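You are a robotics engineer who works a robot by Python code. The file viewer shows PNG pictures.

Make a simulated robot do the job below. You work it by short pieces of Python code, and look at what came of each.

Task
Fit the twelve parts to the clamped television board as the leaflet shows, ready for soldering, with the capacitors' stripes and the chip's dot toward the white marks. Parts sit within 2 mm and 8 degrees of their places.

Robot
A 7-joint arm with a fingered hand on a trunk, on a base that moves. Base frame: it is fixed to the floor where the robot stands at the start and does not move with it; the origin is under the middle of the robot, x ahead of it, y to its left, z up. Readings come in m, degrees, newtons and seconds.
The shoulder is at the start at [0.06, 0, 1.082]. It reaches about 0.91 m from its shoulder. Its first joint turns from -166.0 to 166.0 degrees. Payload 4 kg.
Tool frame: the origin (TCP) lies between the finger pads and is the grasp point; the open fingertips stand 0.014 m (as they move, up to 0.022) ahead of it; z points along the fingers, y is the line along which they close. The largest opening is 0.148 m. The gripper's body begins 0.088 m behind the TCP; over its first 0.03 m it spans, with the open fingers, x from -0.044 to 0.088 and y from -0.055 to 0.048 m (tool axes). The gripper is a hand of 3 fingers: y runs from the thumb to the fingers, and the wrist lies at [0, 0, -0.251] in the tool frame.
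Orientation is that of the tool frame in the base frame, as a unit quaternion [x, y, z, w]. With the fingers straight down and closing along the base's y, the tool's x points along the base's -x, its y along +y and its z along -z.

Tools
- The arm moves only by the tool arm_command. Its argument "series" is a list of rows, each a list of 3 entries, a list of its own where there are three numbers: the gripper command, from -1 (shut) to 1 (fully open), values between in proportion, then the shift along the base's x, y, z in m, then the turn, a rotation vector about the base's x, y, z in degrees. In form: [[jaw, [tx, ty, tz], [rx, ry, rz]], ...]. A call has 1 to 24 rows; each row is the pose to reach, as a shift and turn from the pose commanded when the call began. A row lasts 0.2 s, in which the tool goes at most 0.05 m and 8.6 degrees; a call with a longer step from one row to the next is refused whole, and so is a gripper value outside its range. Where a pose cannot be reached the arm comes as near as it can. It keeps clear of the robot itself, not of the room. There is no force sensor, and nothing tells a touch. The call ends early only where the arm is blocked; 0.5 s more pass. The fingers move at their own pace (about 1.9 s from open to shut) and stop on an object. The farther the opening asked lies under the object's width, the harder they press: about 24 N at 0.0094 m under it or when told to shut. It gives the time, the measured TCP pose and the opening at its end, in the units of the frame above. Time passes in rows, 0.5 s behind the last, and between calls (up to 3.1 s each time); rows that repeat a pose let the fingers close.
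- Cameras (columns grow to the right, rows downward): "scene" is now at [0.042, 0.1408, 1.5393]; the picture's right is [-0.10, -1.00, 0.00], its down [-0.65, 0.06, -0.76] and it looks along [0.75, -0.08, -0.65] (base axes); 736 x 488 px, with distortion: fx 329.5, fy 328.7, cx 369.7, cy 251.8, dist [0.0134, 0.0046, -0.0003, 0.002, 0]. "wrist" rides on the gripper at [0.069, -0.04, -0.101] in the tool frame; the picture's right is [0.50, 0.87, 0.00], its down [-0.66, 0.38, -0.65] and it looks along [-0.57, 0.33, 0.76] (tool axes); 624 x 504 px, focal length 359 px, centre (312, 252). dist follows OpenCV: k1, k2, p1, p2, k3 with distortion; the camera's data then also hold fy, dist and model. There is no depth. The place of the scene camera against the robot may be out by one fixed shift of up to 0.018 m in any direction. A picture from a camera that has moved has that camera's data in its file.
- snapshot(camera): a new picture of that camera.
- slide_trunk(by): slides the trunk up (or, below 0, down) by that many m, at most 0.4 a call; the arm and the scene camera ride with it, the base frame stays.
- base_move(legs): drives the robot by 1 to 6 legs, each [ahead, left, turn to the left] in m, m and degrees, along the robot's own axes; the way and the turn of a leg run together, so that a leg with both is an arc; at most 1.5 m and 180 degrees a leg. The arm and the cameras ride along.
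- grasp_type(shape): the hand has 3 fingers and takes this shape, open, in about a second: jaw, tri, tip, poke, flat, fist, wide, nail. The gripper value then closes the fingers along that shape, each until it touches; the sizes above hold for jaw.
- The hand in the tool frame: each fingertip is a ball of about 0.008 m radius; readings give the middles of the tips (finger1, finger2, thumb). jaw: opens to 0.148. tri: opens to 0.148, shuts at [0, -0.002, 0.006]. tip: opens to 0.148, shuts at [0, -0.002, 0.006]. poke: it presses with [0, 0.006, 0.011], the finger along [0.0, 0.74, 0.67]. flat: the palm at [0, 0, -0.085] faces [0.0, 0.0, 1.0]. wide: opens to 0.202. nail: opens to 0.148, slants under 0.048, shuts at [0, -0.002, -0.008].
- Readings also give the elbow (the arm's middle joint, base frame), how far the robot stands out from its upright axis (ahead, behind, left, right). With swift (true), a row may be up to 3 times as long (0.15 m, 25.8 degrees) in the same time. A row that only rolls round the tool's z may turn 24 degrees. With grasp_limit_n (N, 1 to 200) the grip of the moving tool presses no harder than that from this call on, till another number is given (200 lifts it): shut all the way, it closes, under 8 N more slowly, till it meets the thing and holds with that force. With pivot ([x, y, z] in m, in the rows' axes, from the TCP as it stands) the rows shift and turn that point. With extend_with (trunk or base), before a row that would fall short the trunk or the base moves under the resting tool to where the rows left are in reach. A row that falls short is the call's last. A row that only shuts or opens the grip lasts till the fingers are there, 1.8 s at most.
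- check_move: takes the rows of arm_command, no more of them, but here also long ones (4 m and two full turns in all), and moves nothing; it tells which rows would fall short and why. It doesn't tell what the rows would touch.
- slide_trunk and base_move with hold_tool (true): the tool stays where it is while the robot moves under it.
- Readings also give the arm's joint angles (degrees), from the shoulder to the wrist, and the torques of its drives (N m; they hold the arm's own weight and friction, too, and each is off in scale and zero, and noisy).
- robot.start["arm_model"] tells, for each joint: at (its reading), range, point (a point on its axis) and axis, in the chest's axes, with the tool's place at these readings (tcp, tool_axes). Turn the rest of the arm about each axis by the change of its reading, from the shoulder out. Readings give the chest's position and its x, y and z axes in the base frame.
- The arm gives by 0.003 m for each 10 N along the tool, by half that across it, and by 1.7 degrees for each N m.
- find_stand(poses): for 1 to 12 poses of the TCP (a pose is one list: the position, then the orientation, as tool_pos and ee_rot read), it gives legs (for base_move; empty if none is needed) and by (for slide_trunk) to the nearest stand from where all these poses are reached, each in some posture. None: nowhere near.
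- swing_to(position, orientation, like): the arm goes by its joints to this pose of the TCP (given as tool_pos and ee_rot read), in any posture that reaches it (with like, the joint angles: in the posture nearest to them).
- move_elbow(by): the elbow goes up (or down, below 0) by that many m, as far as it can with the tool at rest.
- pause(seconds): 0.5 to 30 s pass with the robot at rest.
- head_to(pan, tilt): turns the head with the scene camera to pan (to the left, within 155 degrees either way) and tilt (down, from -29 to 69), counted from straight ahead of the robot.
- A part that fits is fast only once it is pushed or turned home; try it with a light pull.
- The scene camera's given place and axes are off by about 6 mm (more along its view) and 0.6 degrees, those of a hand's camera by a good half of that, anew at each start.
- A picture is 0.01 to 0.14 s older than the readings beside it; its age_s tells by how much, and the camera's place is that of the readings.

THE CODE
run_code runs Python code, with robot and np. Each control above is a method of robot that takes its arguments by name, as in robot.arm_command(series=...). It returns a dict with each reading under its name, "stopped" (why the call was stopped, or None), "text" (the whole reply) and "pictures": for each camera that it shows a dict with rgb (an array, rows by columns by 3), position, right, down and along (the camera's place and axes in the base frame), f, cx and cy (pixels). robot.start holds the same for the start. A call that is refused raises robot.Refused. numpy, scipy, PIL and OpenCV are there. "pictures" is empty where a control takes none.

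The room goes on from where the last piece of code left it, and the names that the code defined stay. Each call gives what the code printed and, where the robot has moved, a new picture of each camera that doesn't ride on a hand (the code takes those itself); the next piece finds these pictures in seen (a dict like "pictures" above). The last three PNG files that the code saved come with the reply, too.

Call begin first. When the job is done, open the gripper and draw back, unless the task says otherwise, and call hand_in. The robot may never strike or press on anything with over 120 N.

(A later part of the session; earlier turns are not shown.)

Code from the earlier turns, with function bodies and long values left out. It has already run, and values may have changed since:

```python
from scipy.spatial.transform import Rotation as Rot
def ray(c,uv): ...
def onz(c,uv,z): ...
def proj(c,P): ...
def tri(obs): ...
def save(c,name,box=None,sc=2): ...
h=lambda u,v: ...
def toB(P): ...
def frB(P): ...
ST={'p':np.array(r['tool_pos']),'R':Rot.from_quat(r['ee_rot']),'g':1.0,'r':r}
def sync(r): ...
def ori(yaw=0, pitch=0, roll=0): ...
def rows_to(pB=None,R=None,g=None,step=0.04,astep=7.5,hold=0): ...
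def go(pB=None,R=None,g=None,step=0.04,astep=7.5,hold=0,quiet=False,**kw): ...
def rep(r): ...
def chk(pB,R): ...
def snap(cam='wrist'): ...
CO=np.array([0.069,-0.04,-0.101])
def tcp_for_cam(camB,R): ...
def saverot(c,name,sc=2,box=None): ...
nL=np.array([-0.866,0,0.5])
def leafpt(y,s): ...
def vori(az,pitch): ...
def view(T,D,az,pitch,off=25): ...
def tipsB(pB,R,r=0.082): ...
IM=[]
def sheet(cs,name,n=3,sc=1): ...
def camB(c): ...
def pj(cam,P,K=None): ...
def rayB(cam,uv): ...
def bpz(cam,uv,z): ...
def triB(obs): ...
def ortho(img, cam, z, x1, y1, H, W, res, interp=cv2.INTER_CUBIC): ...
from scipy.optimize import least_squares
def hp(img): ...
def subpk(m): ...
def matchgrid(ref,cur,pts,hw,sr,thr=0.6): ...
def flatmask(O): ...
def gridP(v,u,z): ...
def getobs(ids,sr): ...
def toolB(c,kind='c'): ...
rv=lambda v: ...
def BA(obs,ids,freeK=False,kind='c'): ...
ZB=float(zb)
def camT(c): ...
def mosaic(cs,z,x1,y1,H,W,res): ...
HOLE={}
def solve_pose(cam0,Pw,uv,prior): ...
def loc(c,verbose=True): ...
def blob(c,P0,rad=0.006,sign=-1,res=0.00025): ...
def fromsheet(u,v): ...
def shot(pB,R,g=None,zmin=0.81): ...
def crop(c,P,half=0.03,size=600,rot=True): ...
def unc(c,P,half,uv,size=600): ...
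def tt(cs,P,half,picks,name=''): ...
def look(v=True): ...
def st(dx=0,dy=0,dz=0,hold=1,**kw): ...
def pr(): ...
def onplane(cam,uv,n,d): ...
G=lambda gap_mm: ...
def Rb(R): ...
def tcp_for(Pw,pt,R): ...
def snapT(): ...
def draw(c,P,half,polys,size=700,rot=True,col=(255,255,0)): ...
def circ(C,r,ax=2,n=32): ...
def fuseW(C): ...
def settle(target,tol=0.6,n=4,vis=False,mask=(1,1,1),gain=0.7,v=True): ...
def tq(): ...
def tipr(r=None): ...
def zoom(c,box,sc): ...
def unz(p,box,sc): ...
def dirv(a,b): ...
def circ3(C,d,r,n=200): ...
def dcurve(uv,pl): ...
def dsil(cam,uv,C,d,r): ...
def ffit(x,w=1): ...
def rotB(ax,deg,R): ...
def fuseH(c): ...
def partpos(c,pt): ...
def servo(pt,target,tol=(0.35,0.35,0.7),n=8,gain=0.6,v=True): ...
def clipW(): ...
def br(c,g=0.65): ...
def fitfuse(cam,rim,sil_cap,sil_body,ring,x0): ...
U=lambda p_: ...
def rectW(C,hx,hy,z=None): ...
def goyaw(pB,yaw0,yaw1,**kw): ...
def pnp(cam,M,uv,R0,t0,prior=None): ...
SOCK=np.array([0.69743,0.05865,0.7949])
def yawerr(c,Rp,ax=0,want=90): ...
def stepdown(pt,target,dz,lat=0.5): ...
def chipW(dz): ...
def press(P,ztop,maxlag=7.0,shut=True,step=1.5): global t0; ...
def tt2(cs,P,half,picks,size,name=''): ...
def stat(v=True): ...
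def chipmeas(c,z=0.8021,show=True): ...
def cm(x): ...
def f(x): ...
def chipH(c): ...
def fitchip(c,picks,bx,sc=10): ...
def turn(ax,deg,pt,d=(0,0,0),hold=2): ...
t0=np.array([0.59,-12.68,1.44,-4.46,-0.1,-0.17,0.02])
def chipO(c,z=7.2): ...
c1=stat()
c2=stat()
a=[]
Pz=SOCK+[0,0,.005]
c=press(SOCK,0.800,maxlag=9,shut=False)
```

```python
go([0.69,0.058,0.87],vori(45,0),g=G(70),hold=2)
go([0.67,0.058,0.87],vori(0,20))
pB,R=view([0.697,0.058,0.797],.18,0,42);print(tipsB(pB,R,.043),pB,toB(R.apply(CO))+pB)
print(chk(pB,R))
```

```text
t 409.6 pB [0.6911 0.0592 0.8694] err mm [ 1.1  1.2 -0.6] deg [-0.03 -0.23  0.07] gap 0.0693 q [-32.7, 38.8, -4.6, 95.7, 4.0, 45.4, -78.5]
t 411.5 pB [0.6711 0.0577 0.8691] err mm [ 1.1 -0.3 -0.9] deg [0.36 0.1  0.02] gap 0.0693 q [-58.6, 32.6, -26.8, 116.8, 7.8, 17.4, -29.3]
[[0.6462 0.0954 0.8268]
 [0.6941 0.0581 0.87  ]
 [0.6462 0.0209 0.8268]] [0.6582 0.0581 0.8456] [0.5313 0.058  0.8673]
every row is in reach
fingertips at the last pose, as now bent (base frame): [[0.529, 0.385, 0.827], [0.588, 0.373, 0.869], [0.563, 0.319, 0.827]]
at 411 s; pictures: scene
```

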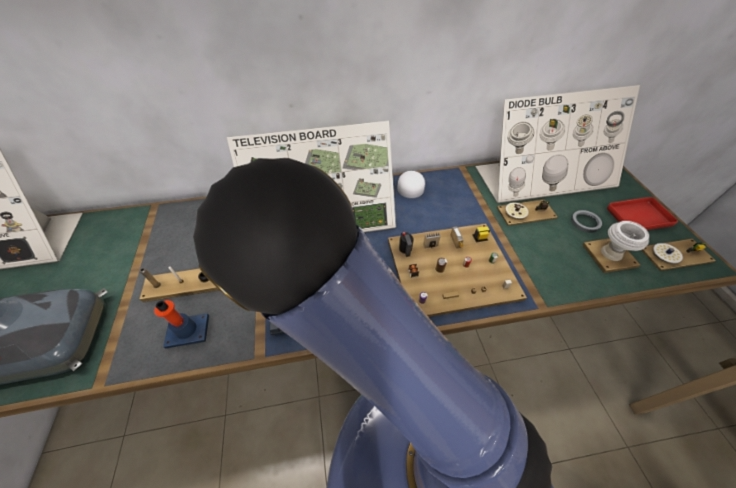

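```python
go([0.69,0.03,0.88],vori(40,10))
pB,R=view([0.697,0.035,0.797],.165,75,40);print(tipsB(pB,R,.043))
go(pB+[0,0,0.03],R);go(pB,hold=2,step=0.015);c=look()
save(draw(br(c,.55),[0.697,0.035,0.797],0.018,[],1000),'b.png',sc=1)
```

```text
t 413.2 pB [0.6922 0.0307 0.8808] err mm [2.2 0.7 0.8] deg [-0.09 -0.07  0.24] gap 0.0693 q [-25.4, 31.3, -0.5, 108.6, 5.3, 30.6, -79.4]
[[ 0.6515  0.0098  0.8222]
 [ 0.7003  0.0479  0.8637]
 [ 0.7235 -0.0095  0.8222]]
t 415.0 pB [0.6923 0.0125 0.8717] err mm [1.5 0.2 1.1] deg [-0.03 -0.14  0.21] gap 0.0694 q [36.3, 49.0, 52.1, 119.6, 7.8, 13.2, -142.6]
t 416.1 pB [0.6943 0.0118 0.8387] err mm [ 3.5 -0.5 -1.9] deg [ 0.21 -0.08  0.15] gap 0.0694 q [34.7, 53.8, 49.8, 118.8, 5.6, 10.0, -143.6]
loc n 348 med 0.1 tool [693.26  12.05 839.4 ] vs read [-1.01  0.26  0.7 ] vs cmd [ 2.49 -0.27 -1.23] [-0.01 -0.13  0.09]
at 416 s; pictures: scene, b.png
```

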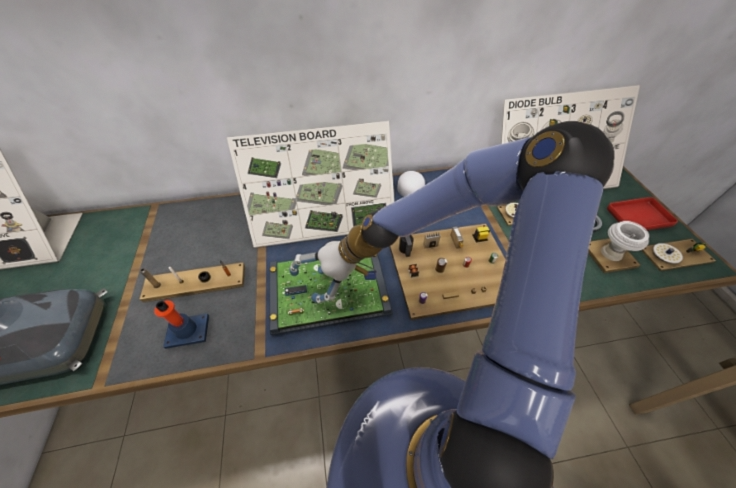

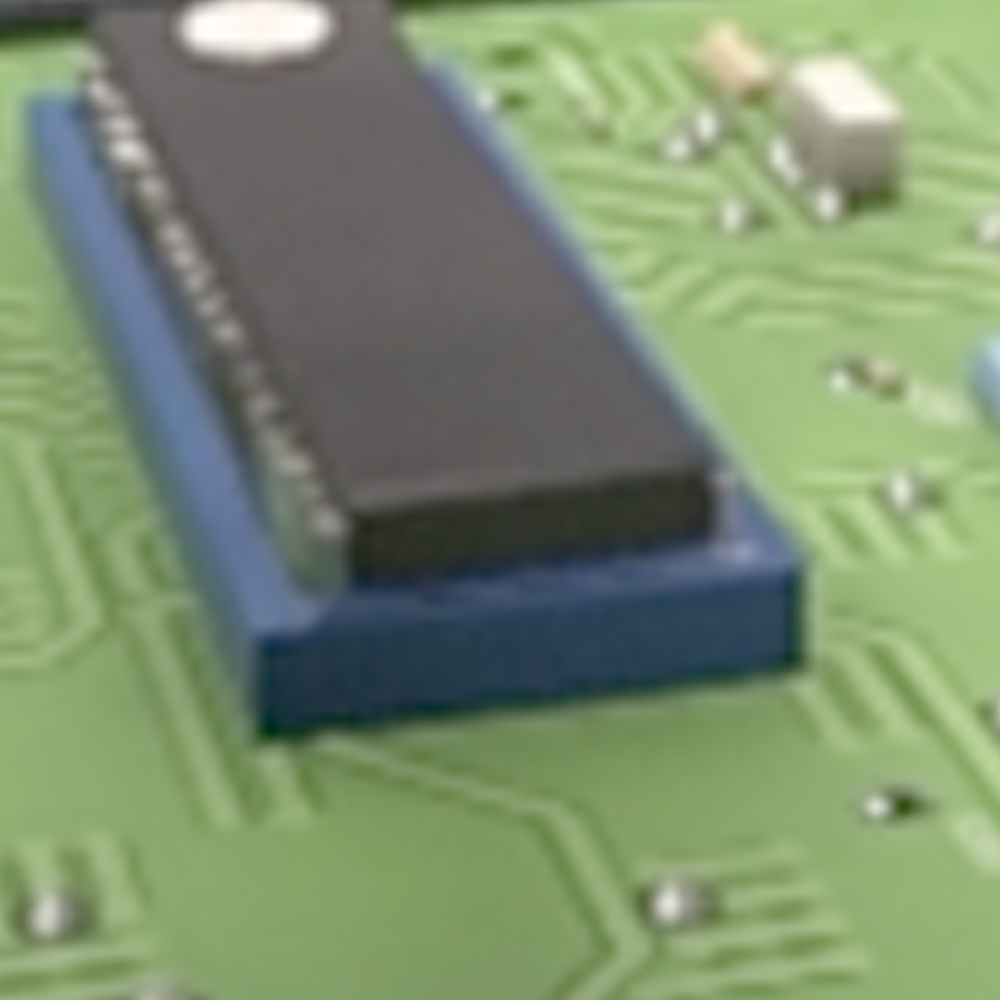

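```python
go(toB(ST['p'])+[0,0,0.04],step=0.02,quiet=True)
go([SOCK[0],SOCK[1],0.86],vori(80,0),g=-1,hold=6)
go([SOCK[0],SOCK[1],0.835],vori(90,0),hold=1)
c=press(SOCK,0.799,maxlag=17,shut=False,step=2.5)
```

```text
t 420.0 pB [0.6973 0.0586 0.86  ] err mm [-0.1 -0.   0. ] deg [0.11 0.02 0.22] gap 0.0003 q [-21.4, 41.3, 10.5, 94.0, -9.5, 45.5, -104.0]
t 420.8 pB [0.6983 0.0585 0.8334] err mm [ 0.9 -0.1 -1.6] deg [0.11 0.03 0.29] gap 0.0003 q [-19.8, 44.4, 12.5, 94.1, -12.7, 43.0, -111.9]
servo 2 err [ 0.53 -0.27  0.59] ok True tq [0.54, -13.03, 1.87, -4.92, -0.06, 0.05, 0.02] gap 0.0003
tipz 799.28 xy [-0.8 -1.1] lag 0.2 dq2 0.5 True
tipz 799.01 xy [-0.9 -1.1] lag 2.4 dq2 1.8 True
tipz 798.8 xy [-1.1 -1.1] lag 4.7 dq2 3.5 True
tipz 798.65 xy [-1.1 -1. ] lag 7.1 dq2 5.7 True
tipz 798.51 xy [-1.2 -0.9] lag 9.4 dq2 8.1 True
tipz 798.4 xy [-1.2 -0.9] lag 11.8 dq2 10.8 True
tipz 798.31 xy [-1.  -0.9] lag 14.2 dq2 12.2 True
tipz 798.2 xy [-1. -1.] lag 16.6 dq2 15.0 True
tipz 798.13 xy [-1.  -0.9] lag 19.0 dq2 17.4 True
at 430 s; pictures: scene
```

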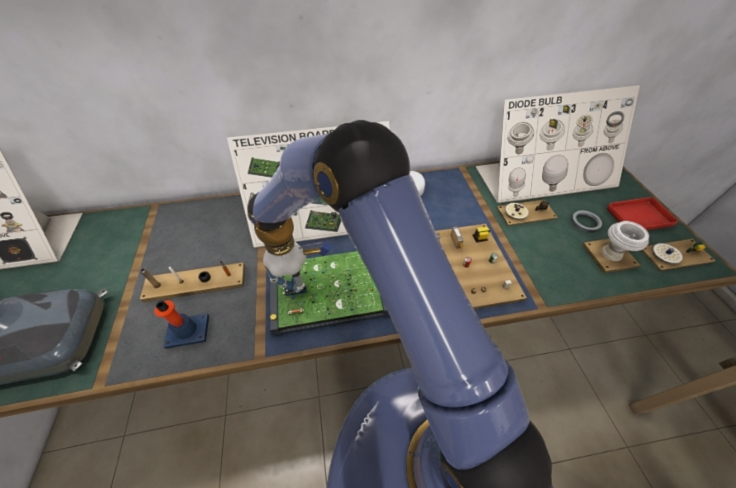

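```python
go([0.68,0.0,0.93],vori(45,0),g=1,hold=2)
go([0.67,-0.22,0.93],vori(30,0))
CK=np.array([0.7047,-0.2499,0.786]);BX=np.array([0.6197,-0.4719,0.786])
aC=[];aB=[]
for T,D,az,pi in [(CK,.20,30,8),(CK,.21,-5,-20),(CK,.19,-60,18)]:
    pB,R=view(T,D,az,pi);print(tipsB(pB,R).round(3).tolist());aC.append(shot(pB,R,zmin=.83))
for T,D,az,pi in [(BX,.18,-50,12),(BX,.19,0,-20),(BX,.18,30,15)]:
    pB,R=view(T,D,az,pi);print(tipsB(pB,R).round(3).tolist());aB.append(shot(pB,R,zmin=.82))
sheet([draw(br(c,.55),CK,0.025,[],650) for c in aC]+[draw(br(c,1),BX,0.025,[],650) for c in aB],'b.png')
```

```text
t 431.8 pB [0.6809 0.0013 0.9297] err mm [ 0.9  1.3 -0.3] deg [-0.1   0.13  0.11] gap 0.1468 q [-22.1, 28.4, 2.1, 101.7, -1.4, 50.1, -80.0]
t 433.6 pB [ 0.6715 -0.2214  0.9295] err mm [ 1.5 -1.4 -0.5] deg [-0.03 -0.11  0.06] gap 0.1468 q [1.6, 21.6, -4.1, 113.0, 1.9, 45.4, -96.7]
[[0.621, -0.216, 0.853], [0.762, -0.217, 0.87], [0.692, -0.339, 0.853]]
t 434.5 pB [ 0.6935 -0.2571  0.8643] err mm [ 2.7  0.7 -0.5] deg [-0.07  0.4   0.23] gap 0.1468 q [13.1, 29.9, 0.7, 114.9, 9.8, 29.9, -110.8]
[[0.692, -0.177, 0.881], [0.801, -0.258, 0.839], [0.68, -0.319, 0.881]]
t 436.3 pB [ 0.7289 -0.2522  0.8725] err mm [ 2.2 -0.5 -0.5] deg [-0.07  0.09  0.08] gap 0.1468 q [-1.4, 50.4, -14.9, 77.5, 10.1, 73.7, -69.7]
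[[0.736, -0.163, 0.835], [0.733, -0.299, 0.873], [0.613, -0.234, 0.835]]
t 438.6 pB [ 0.694  -0.2283  0.8535] err mm [ 0.4  2.  -0. ] deg [-0.15  0.11 -0.21] gap 0.1468 q [-35.4, 37.3, -39.0, 119.0, 15.6, 23.2, -9.3]
[[0.643, -0.389, 0.833], [0.666, -0.527, 0.859], [0.534, -0.481, 0.833]]
t 440.5 pB [ 0.6164 -0.462   0.8452] err mm [ 2.6  2.6 -2.3] deg [0.04 0.19 0.24] gap 0.1468 q [23.5, 32.0, -15.1, 118.3, 15.0, 19.7, -59.3]
[[0.603, -0.401, 0.861], [0.719, -0.472, 0.819], [0.603, -0.543, 0.861]]
Traceback (most recent call last):
  File "code95", line 9, in <module>
    pB,R=view(T,D,az,pi);print(tipsB(pB,R).round(3).tolist());aB.append(shot(pB,R,zmin=.82))
                                                                        ~~~~^^^^^^^^^^^^^^^
  File "code27", line 3, in shot
    t=tipsB(pB,R); assert t[:,2].min()>zmin,t
                          ^^^^^^^^^^^^^^^^^
AssertionError: [[ 0.603  -0.4007  0.8615]
 [ 0.7185 -0.4718  0.8194]
 [ 0.603  -0.5428  0.8615]]
at 441 s; pictures: scene
```

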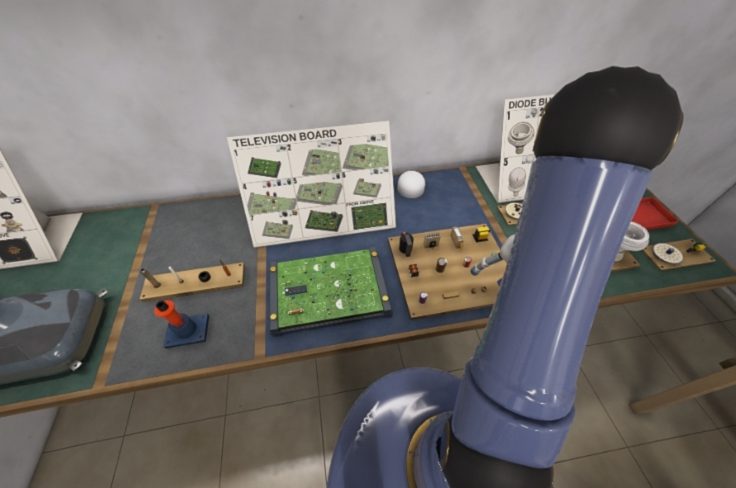

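```python
ZT=0.7745
OB={ # centre x,y, half x, half y, top
'flyT':(0.790,-0.2499,.031,.019,.833),'sinkT':(0.789,-0.3239,.014,.021,.819),'tunT':(0.785,-0.3979,.032,.007,.812),'trT':(0.7897,-0.4719,.016,.020,.813),
'chokeT':(0.7047,-0.2499,.014,.011,.80),'brownT':(0.7047,-0.3239,.0125,.0125,.811),'redT':(0.7047,-0.3979,.009,.009,.803),'greenT':(0.7047,-0.4719,.009,.009,.803),
'purpleT':(0.6197,-0.2499,.009,.009,.803),'boxT':(0.6197,-0.4719,.0055,.0075,.80),'cradle':(0.62,-0.398,.005,.018,.788),'ridge':(0.62,-0.324,.006,.026,.784),
'tray':(0.71,-0.361,.13,.15,ZT),'board':(0.6985,-0.0213,.095,.125,ZB),'clampL':(0.6985,0.113,.101,.010,.797),'clampR':(0.6985,-0.156,.101,.010,.797),
'k1':(0.77,-0.158,.007,.007,.802),'k2':(0.627,-0.158,.007,.007,.802),'k3':(0.77,0.116,.007,.007,.802),'k4':(0.627,0.116,.007,.007,.802),
'fuse':(0.63545,0.06065,.005,.018,.802),'chip':(0.6974,0.05865,.0103,.027,.7995),'table':(0.85,0,.32,1.5,.763)}
for i,(x_,y_) in enumerate([(.7735,-.0235),(.7235,.0195),(.7195,-.082),(.7065,-.0765),(.668,-.0155),(.666,-.044),(.657,-.070),(.630,-.0145),(.618,-.0165),(.7465,.091)]): OB[f'c{i}']=(x_,y_,.0022,.0022,.7995)
def handpts(r):
    P=[];rad=[]
    for a_ in (30,150,270):
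        u=np.array([np.cos(np.radians(a_)),np.sin(np.radians(a_)),0])
        k=np.clip((r-0.022)/0.06,0,1)
        J=[u*r+[0,0,.0065],u*(r+.012-.0155*k)+[0,0,-.0148-.002*k],u*(r+.0316-.049*k)+[0,0,-.0435-.006*k],u*.036+[0,0,-.095]]
        RR=[.009,.0105,.013,.014]
        for j in range(3):
            for t in np.linspace(0,1,7): P.append(J[j]*(1-t)+J[j+1]*t);rad.append(RR[j]*(1-t)+RR[j+1]*t)
    P+=[[0,0,-.13],[.072,-.041,-.106],[0,0,-.19],[0,0,-.25]];rad+=[.052,.02,.05,.06]
    return np.array(P),np.array(rad)
def clear(pB,R,r=0.082,skip=(),n=3):
    P,rad=handpts(r);W=P@Rb(R).T+pB;o=[]
    for k,(x_,y_,hx,hy,zt_) in OB.items():
        if k in skip: continue
        d=np.stack([np.maximum(abs(W[:,0]-x_)-hx,0),np.maximum(abs(W[:,1]-y_)-hy,0),np.maximum(W[:,2]-zt_,0)],1)
        o.append((round(float((np.linalg.norm(d,axis=1)-rad).min()*1000),1),k))
    m=(W[:,1]>-0.27)&(W[:,1]<0.2)&(W[:,2]<1.09)
    if m.any(): o.append((round(float((((W[m]-[0.885,0,0.765])@nL)-rad[m]).min()*1000),1),'leaflet'))
    return sorted(o)[:n]
def gr(): return max(0.006,(ST['g']+1)*0.037+0.008)
def safe(pB,R=None,g=None,mind=6,skip=(),**kw):
    R=ST['R'] if R is None else R;p0=toB(ST['p']);rvv=(R*ST['R'].inv()).as_rotvec()
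    rs={gr()} if g is None else {gr(),(g+1)*0.037+0.008}
    w=min(clear(p0+(np.array(pB)-p0)*t,Rot.from_rotvec(rvv*t)*ST['R'],r_,skip,1)[0] for t in np.linspace(0.1,1,10) for r_ in rs)
    assert w[0]>mind,w
    return go(pB,R,g,**kw)
def shot(pB,R,g=None):
    safe(pB,R,g,hold=2,quiet=True);c=snapT();IM.append(c);return c
print(clear(*view(CK,.21,-5,-20)))
for T,D,az,pi in [(BX,.20,0,-20),(BX,.18,30,15)]:
    pB,R=view(T,D,az,pi);print(clear(pB,R));aB.append(shot(pB,R))
sheet([draw(br(c,.55),CK,0.025,[],650) for c in aC]+[draw(br(c,1),BX,0.025,[],650) for c in aB],'b.png')
```

```text
[(-3.1, 'flyT'), (39.9, 'sinkT'), (55.4, 'tray')]
[(17.2, 'greenT'), (45.4, 'tray'), (49.4, 'trT')]
[(57.3, 'greenT'), (58.1, 'table'), (59.2, 'tray')]
at 445 s; pictures: scene, b.png
```

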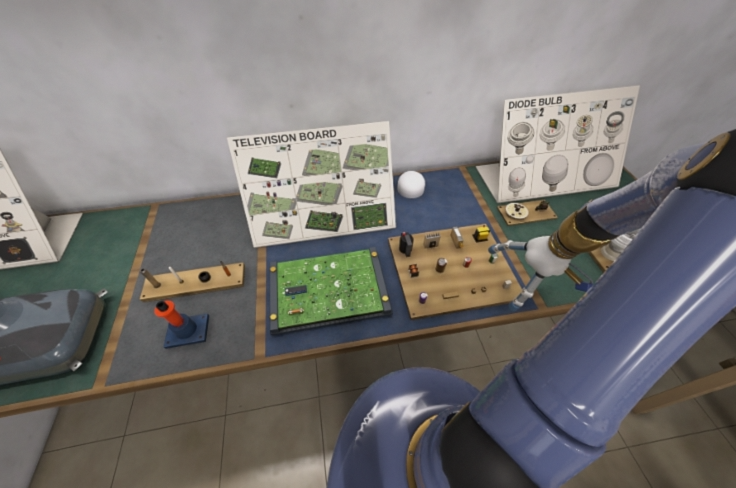

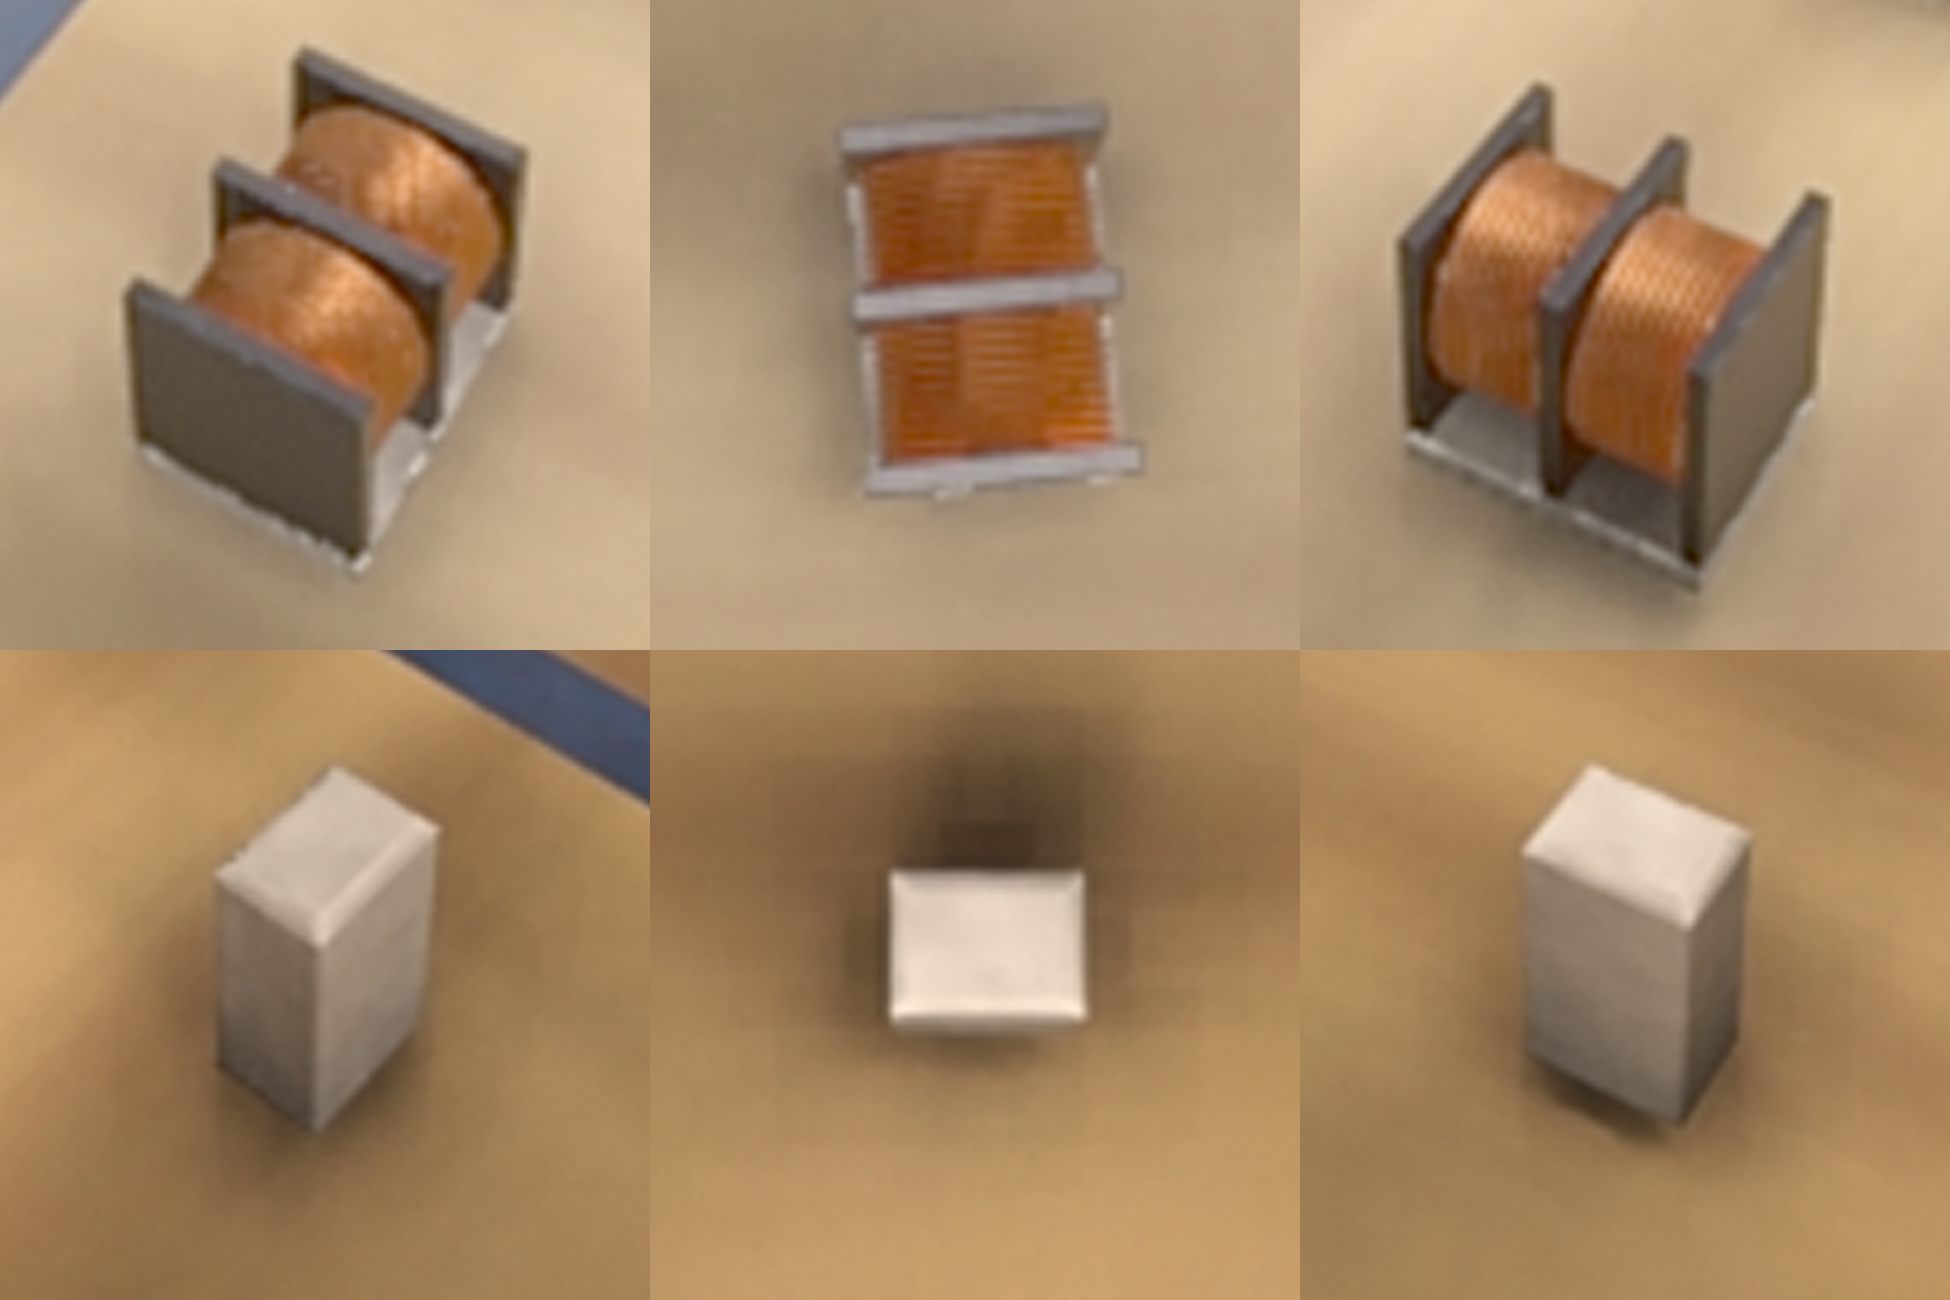

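```python
def fitbox(cs,P,half,size,picks,x0):
    # picks: list per view of (sx,sy,top?,u,v); x=[cx,cy,hx,hy,z0,z1]
    n=len(cs)
    def f(x):
        o=[]
        for j,(c,pk) in enumerate(zip(cs,picks)):
            cam=(c['cam'][0],c['cam'][1]+x[6+3*j:9+3*j]/1000)
            for sx,sy,t,u,v in pk:
                o+=list((pj(cam,np.array([x[0]+sx*x[2],x[1]+sy*x[3],x[5] if t else x[4]])/1000)-unc(c,P,half,(u,v),size)[1])/0.4)
        return np.r_[o,x[6:]/0.6]
    s=least_squares(f,np.r_[x0,np.zeros(3*n)]);print(s.x[:6].round(2),'off',s.x[6:].round(1),'res',(np.abs(s.fun[:-3*n]).max()*.4).round(2),np.sqrt(np.diag(np.linalg.inv(s.jac.T@s.jac)))[:6].round(2));return s.x[:6]
xC=fitbox(aC,CK,.025,650,[[(1,1,1,303,45),(1,-1,1,528,150),(-1,1,1,124,292),(-1,-1,1,366,417),(-1,1,0,135,455),(-1,-1,0,358,580),(1,-1,0,521,318)],
 [(1,1,1,840,130),(1,-1,1,1106,106),(-1,1,1,864,494),(-1,-1,1,1142,469)],
 [(1,1,1,1397,238),(1,-1,1,1538,83),(-1,1,1,1699,379),(-1,-1,1,1830,199),(1,1,0,1406,447),(-1,1,0,1697,593),(-1,-1,0,1815,412)]],[705,-250,13,10,776,797])
xB=fitbox(aB,BX,.025,650,[[(1,1,1,215,877),(1,-1,1,335,765),(-1,1,1,319,947),(-1,-1,1,440,829),(1,1,0,218,1066),(-1,1,0,316,1134),(-1,-1,0,421,1021)],
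 [(1,1,1,890,872),(1,-1,1,1085,872),(-1,1,1,889,1021),(-1,-1,1,1087,1021)],
 [(1,1,1,1593,765),(1,-1,1,1752,834),(-1,1,1,1521,855),(-1,-1,1,1690,930),(-1,1,0,1525,1051),(-1,-1,0,1679,1127),(1,-1,0,1738,1035)]],[620,-472,5,7,776,798])
```

```text
[ 705.98 -250.06   12.88   10.01  774.2   797.24] off [-0.3 -0.5 -0.6 -0.   0.8  0.2  0.3 -0.3  0.4] res 1.1 [0.43 0.38 0.08 0.07 0.88 0.79]
[ 620.61 -472.4     5.      6.95  776.71  799.75] off [ 0.3  0.1  0.3 -0.2  0.2 -0.3 -0.2 -0.2 -0. ] res 0.5 [0.46 0.37 0.05 0.06 0.9  0.79]
at 445 s; pictures: none, as the robot has not moved
```

```python
def boxW(C,hx,hy,z0,z1):
    o=[rectW([C[0],C[1],z0],hx,hy),rectW([C[0],C[1],z1],hx,hy)]
    return o+[[o[0][k],o[1][k]] for k in range(4)]
def approach(pg,R,gap,skip,above=0.035):
    print('clear',clear(pg,R,gap/2000+0.008,skip))
    safe(pg+[0,0,above+0.03],R,G(gap),hold=1,quiet=True)
    go(pg+[-0.001,0,above],step=0.02,hold=2,quiet=True);settle(pg+[0,0,above],tol=0.8,n=3)
    return snapT()
def descend(pg,step=0.008):
    global t0
    t0=np.array(tq())
    p_=toB(ST['p']);cur=toB(ST['r']['tool_pos']);off=(p_-cur)*0.7
    go(pg+off+[0,0,0.002],step=step,hold=2,quiet=True);settle(pg,tol=0.7,n=4);print('dq',(np.array(tq())-t0).round(1))
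    return snapT()
CK=np.array([0.7055,-0.2500,0.786])
R=ori(0);pg=tcp_for([CK[0],CK[1],ZT+0.016],[0,-0.0042,0.0068],R);print(pg)
safe([0.64,-0.44,0.90],ori(0),G(46))
c=approach(pg,R,46,('chokeT',),0.025)
CKW=boxW(CK,.013,.010,.7745,.7975)
save(draw(br(c),CK,0.04,CKW,900),'b.png',sc=1)
```

```text
[ 0.7055 -0.2458  0.7973]
t 445.7 pB [ 0.6395 -0.4398  0.8995] err mm [-0.5  0.2 -0.5] deg [-0.39 -0.14 -0.06] gap 0.0985 q [37.1, 30.8, 4.5, 104.4, -3.6, 44.7, -120.5]
clear [(1.8, 'flyT'), (7.3, 'tray'), (11.6, 'brownT')]
settle 2 [-1.44  0.04  0.3 ] cmd-target [-1.38 -0.55  1.26]
at 449 s; pictures: scene, b.png
```

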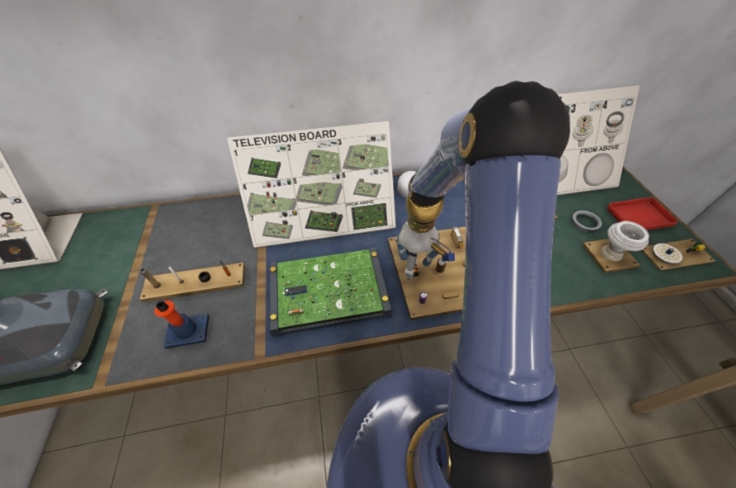

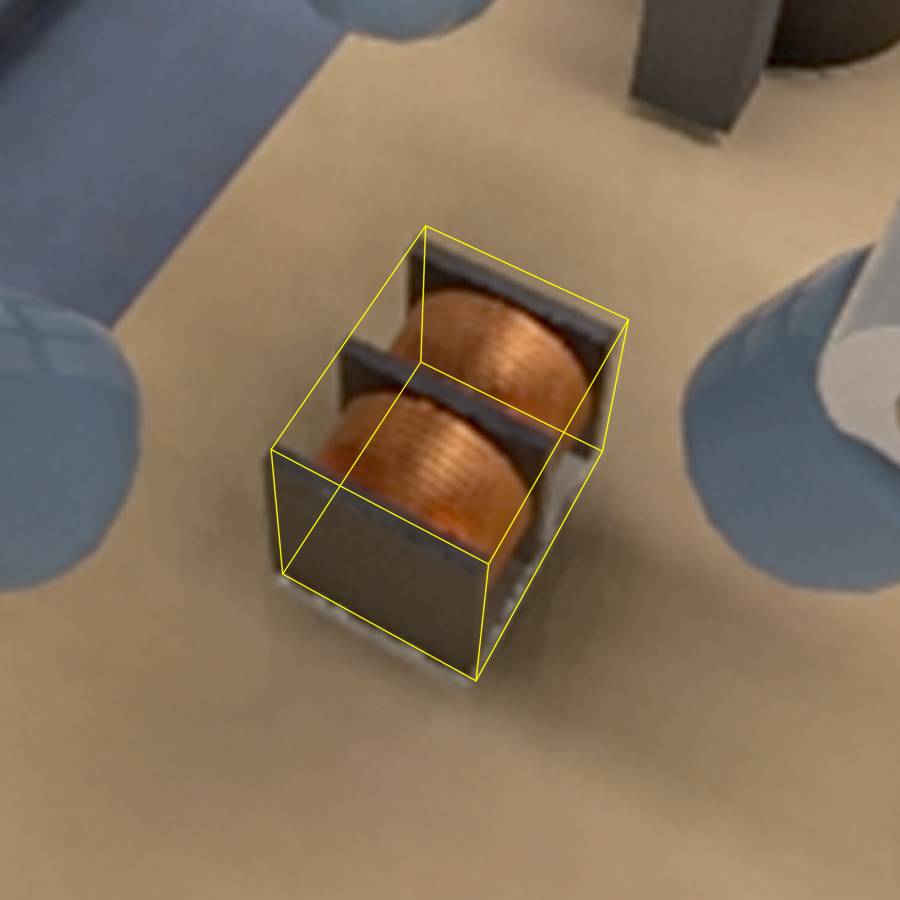

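```python
pg=pg+[-0.0004,0,0]
c0=descend(pg)
go(g=G(18),hold=8,quiet=True,grasp_limit_n=6);print(ST['r']['fingertips'],ST['r']['finger_gap'],(np.array(tq())-t0).round(1))
c1=snapT()
sheet([draw(br(c),CK,0.035,CKW,900) for c in (c0,c1)],'b.png',n=2)
```

```text
settle 3 [-0.48 -1.04 -0.2 ] cmd-target [-1.92 -0.87  1.62]
dq [ 0.   0.  -0.   0.3 -0.  -0.1 -0. ]
[[0.019, 0.0097, 0.0064], [-0.018, 0.01, 0.0055], [0.0005, -0.0191, 0.0065]] 0.0248 [-0.1 -0.3 -0.   0.3  0.  -0.1 -0. ]
at 455 s; pictures: scene, b.png
```

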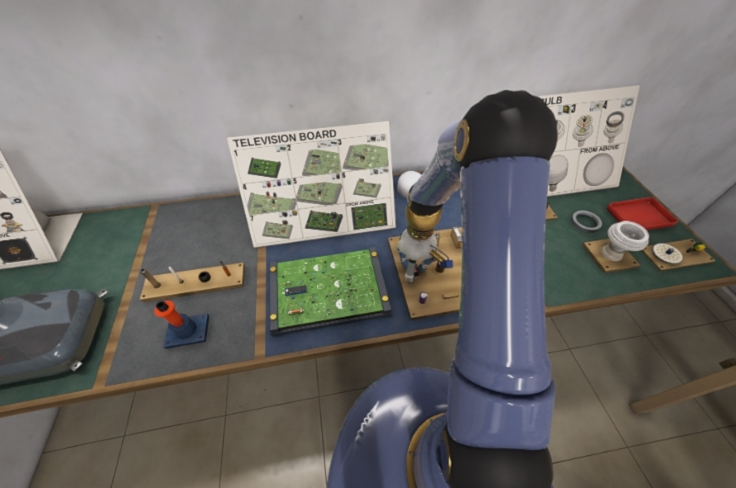

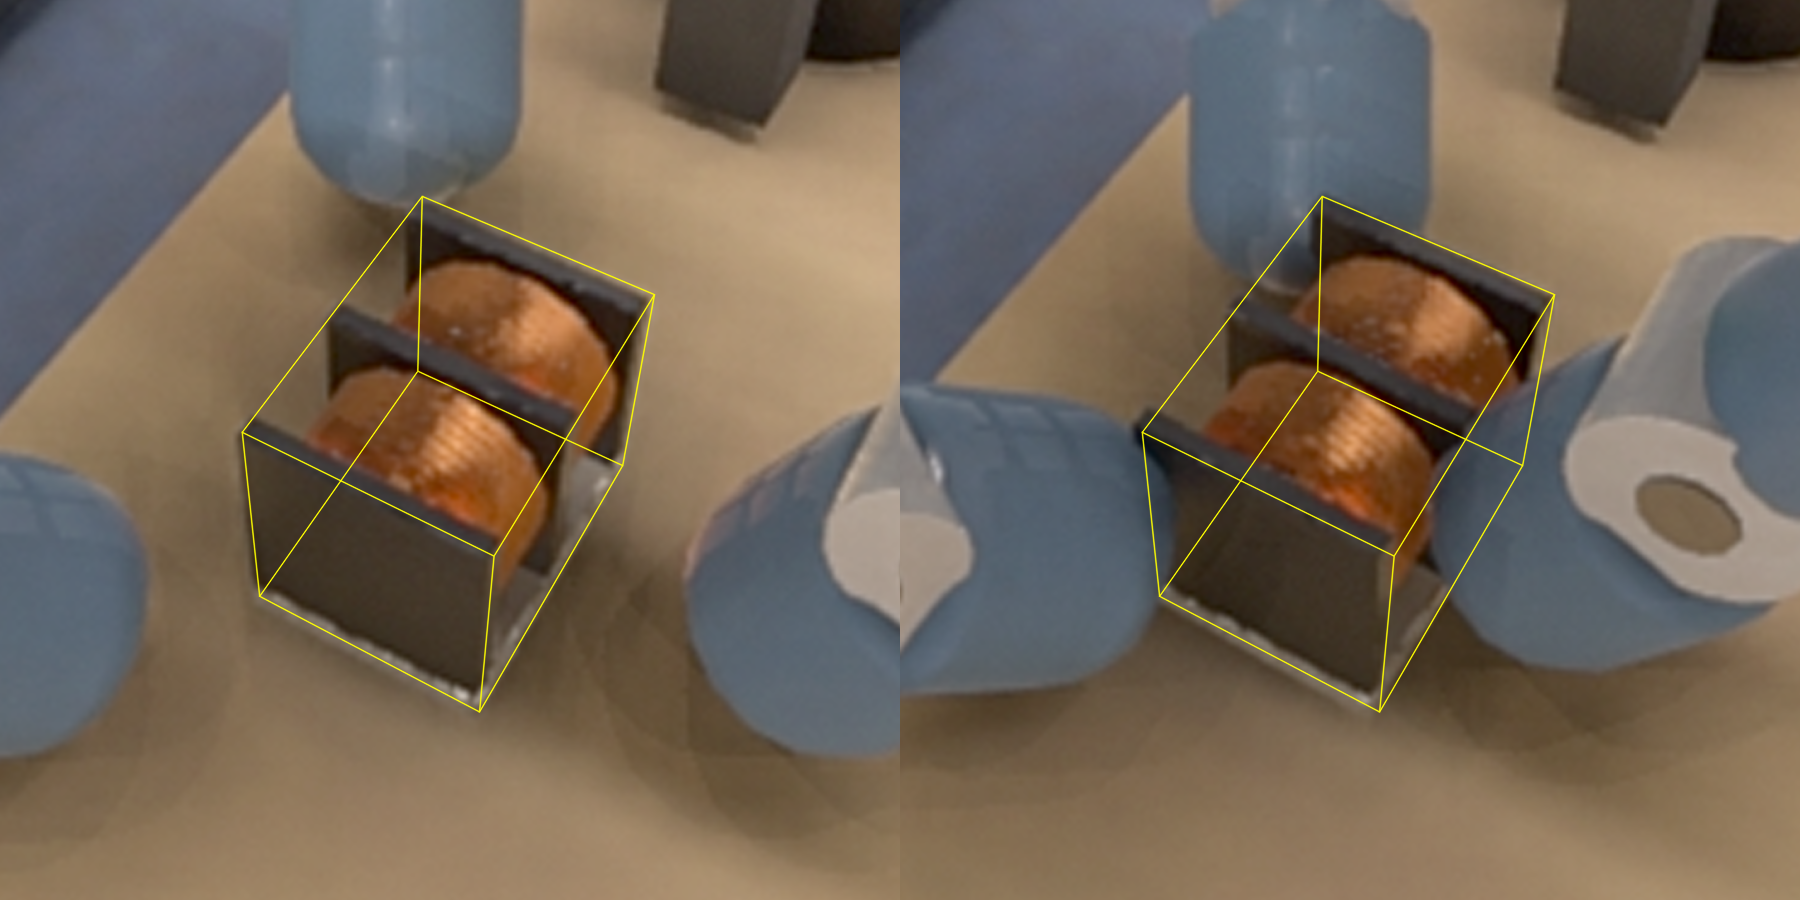

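```python
r=robot.pause(seconds=1.0);ST['r']=r;print(r['fingertips'],r['finger_gap'])
cs=[snapT()]
for dz in (3,4):
    st(0,0,dz);print(ST['r']['fingertips'],ST['r']['finger_gap'],(np.array(tq())-t0).round(1));cs.append(snapT())
bx=(230,140,390,300)
save(np.hstack([zoom(br(c,.6),bx,4) for c in cs]),'b.png',sc=1)
```

```text
[[0.019, 0.0097, 0.0064], [-0.0174, 0.0101, 0.0045], [0.0005, -0.0191, 0.0065]] 0.0248
[[0.019, 0.0097, 0.0064], [-0.0174, 0.0101, 0.0045], [0.0005, -0.0191, 0.0065]] 0.0248 [ 0.1 -0.1  0.   0.6  0.   0.2 -0. ]
[[0.019, 0.0097, 0.0064], [-0.0174, 0.0101, 0.0045], [0.0005, -0.0191, 0.0065]] 0.0248 [ 0.  -0.2  0.   0.1  0.  -0.   0. ]
at 457 s; pictures: scene, b.png
```

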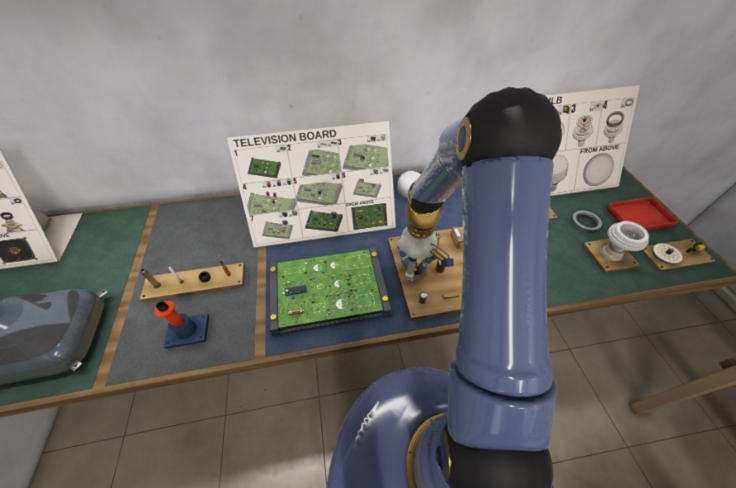

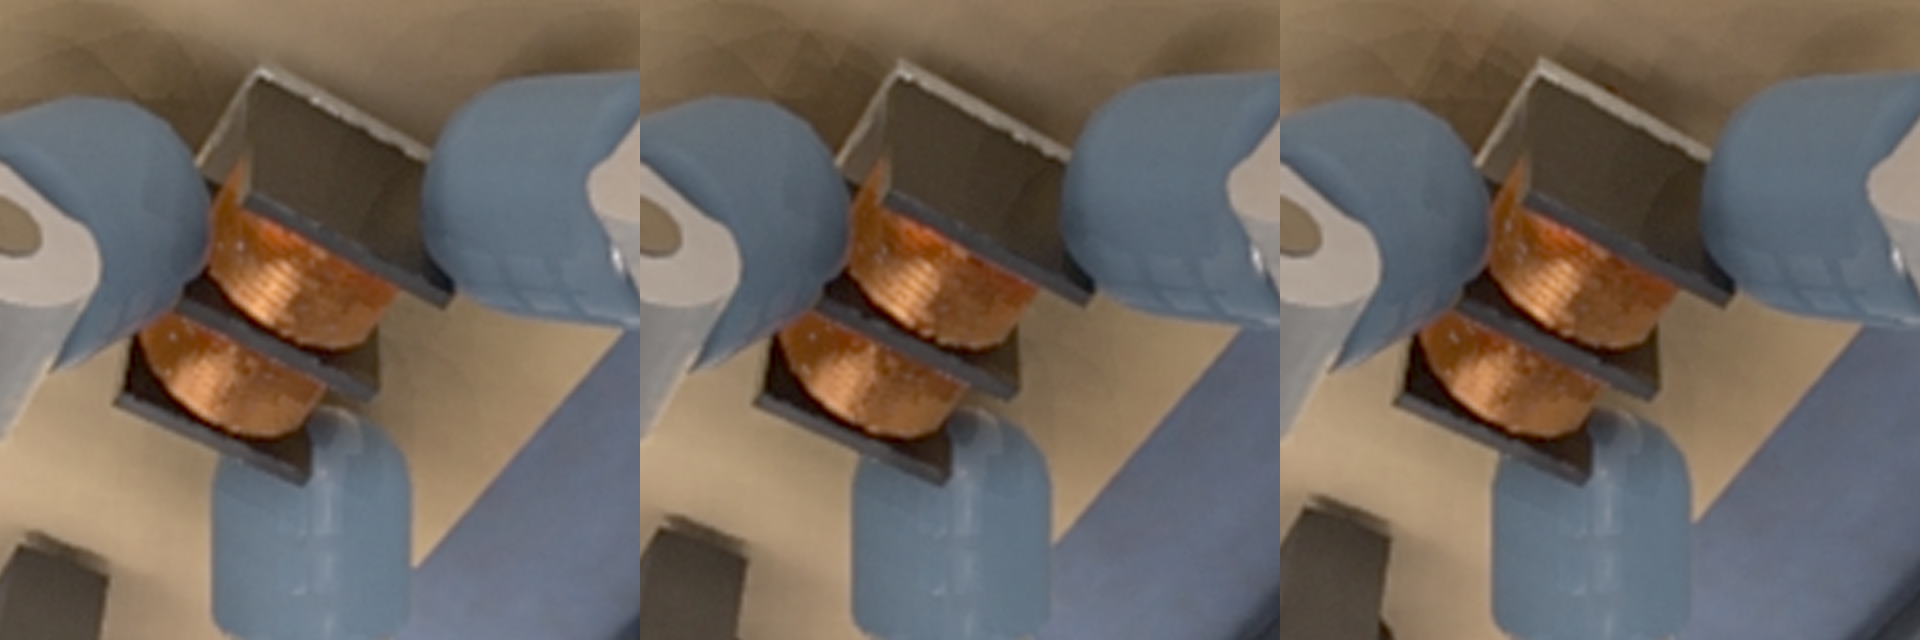

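```python
st(0,0,8);go(toB(ST['p'])+[0,0,0.02],step=0.01,quiet=True);cT=snapT()
del OB['chokeT']
go(toB(ST['p'])+[0,0,0.05],step=0.02,quiet=True)
HC=np.r_[HOLE['choke'].mean(0),ZB]
R=ori(-90);pt=np.array([0,-0.0035,0.0228])
safe(tcp_for(HC+[0,0,0.06],pt,R),R,step=0.03,astep=6)
go(tcp_for(HC+[-0.001,0,0.02],pt,R),step=0.015,hold=2)
c=look();print(ST['r']['fingertips'],ST['r']['finger_gap'])
bx=(240,145,360,270)
save(zoom(br(c,.6),bx,12),'b.png',sc=1);save(cT,'a.png',sc=1.5)
```

```text
t 463.2 pB [0.6443 0.0063 0.8705] err mm [ 1.3  1.6 -2.7] deg [-0.06  0.1   0.14] gap 0.024 q [-36.9, 31.1, -13.1, 111.3, 10.8, 39.0, 17.2]
t 464.8 pB [0.6426 0.0066 0.8323] err mm [ 0.6  1.9 -0.9] deg [0.14 0.22 0.39] gap 0.024 q [-35.6, 35.8, -11.4, 111.8, 12.2, 33.6, 16.0]
loc n 815 med 0.09 tool [642.73   6.89 832.78] vs read [0.13 0.25 0.48] vs cmd [ 0.74  2.17 -0.38] [0.   0.23 0.31]
[[0.019, 0.0097, 0.0064], [-0.0177, 0.0105, 0.0059], [0.0005, -0.0191, 0.0065]] 0.024
at 465 s; pictures: scene, b.png, a.png
```

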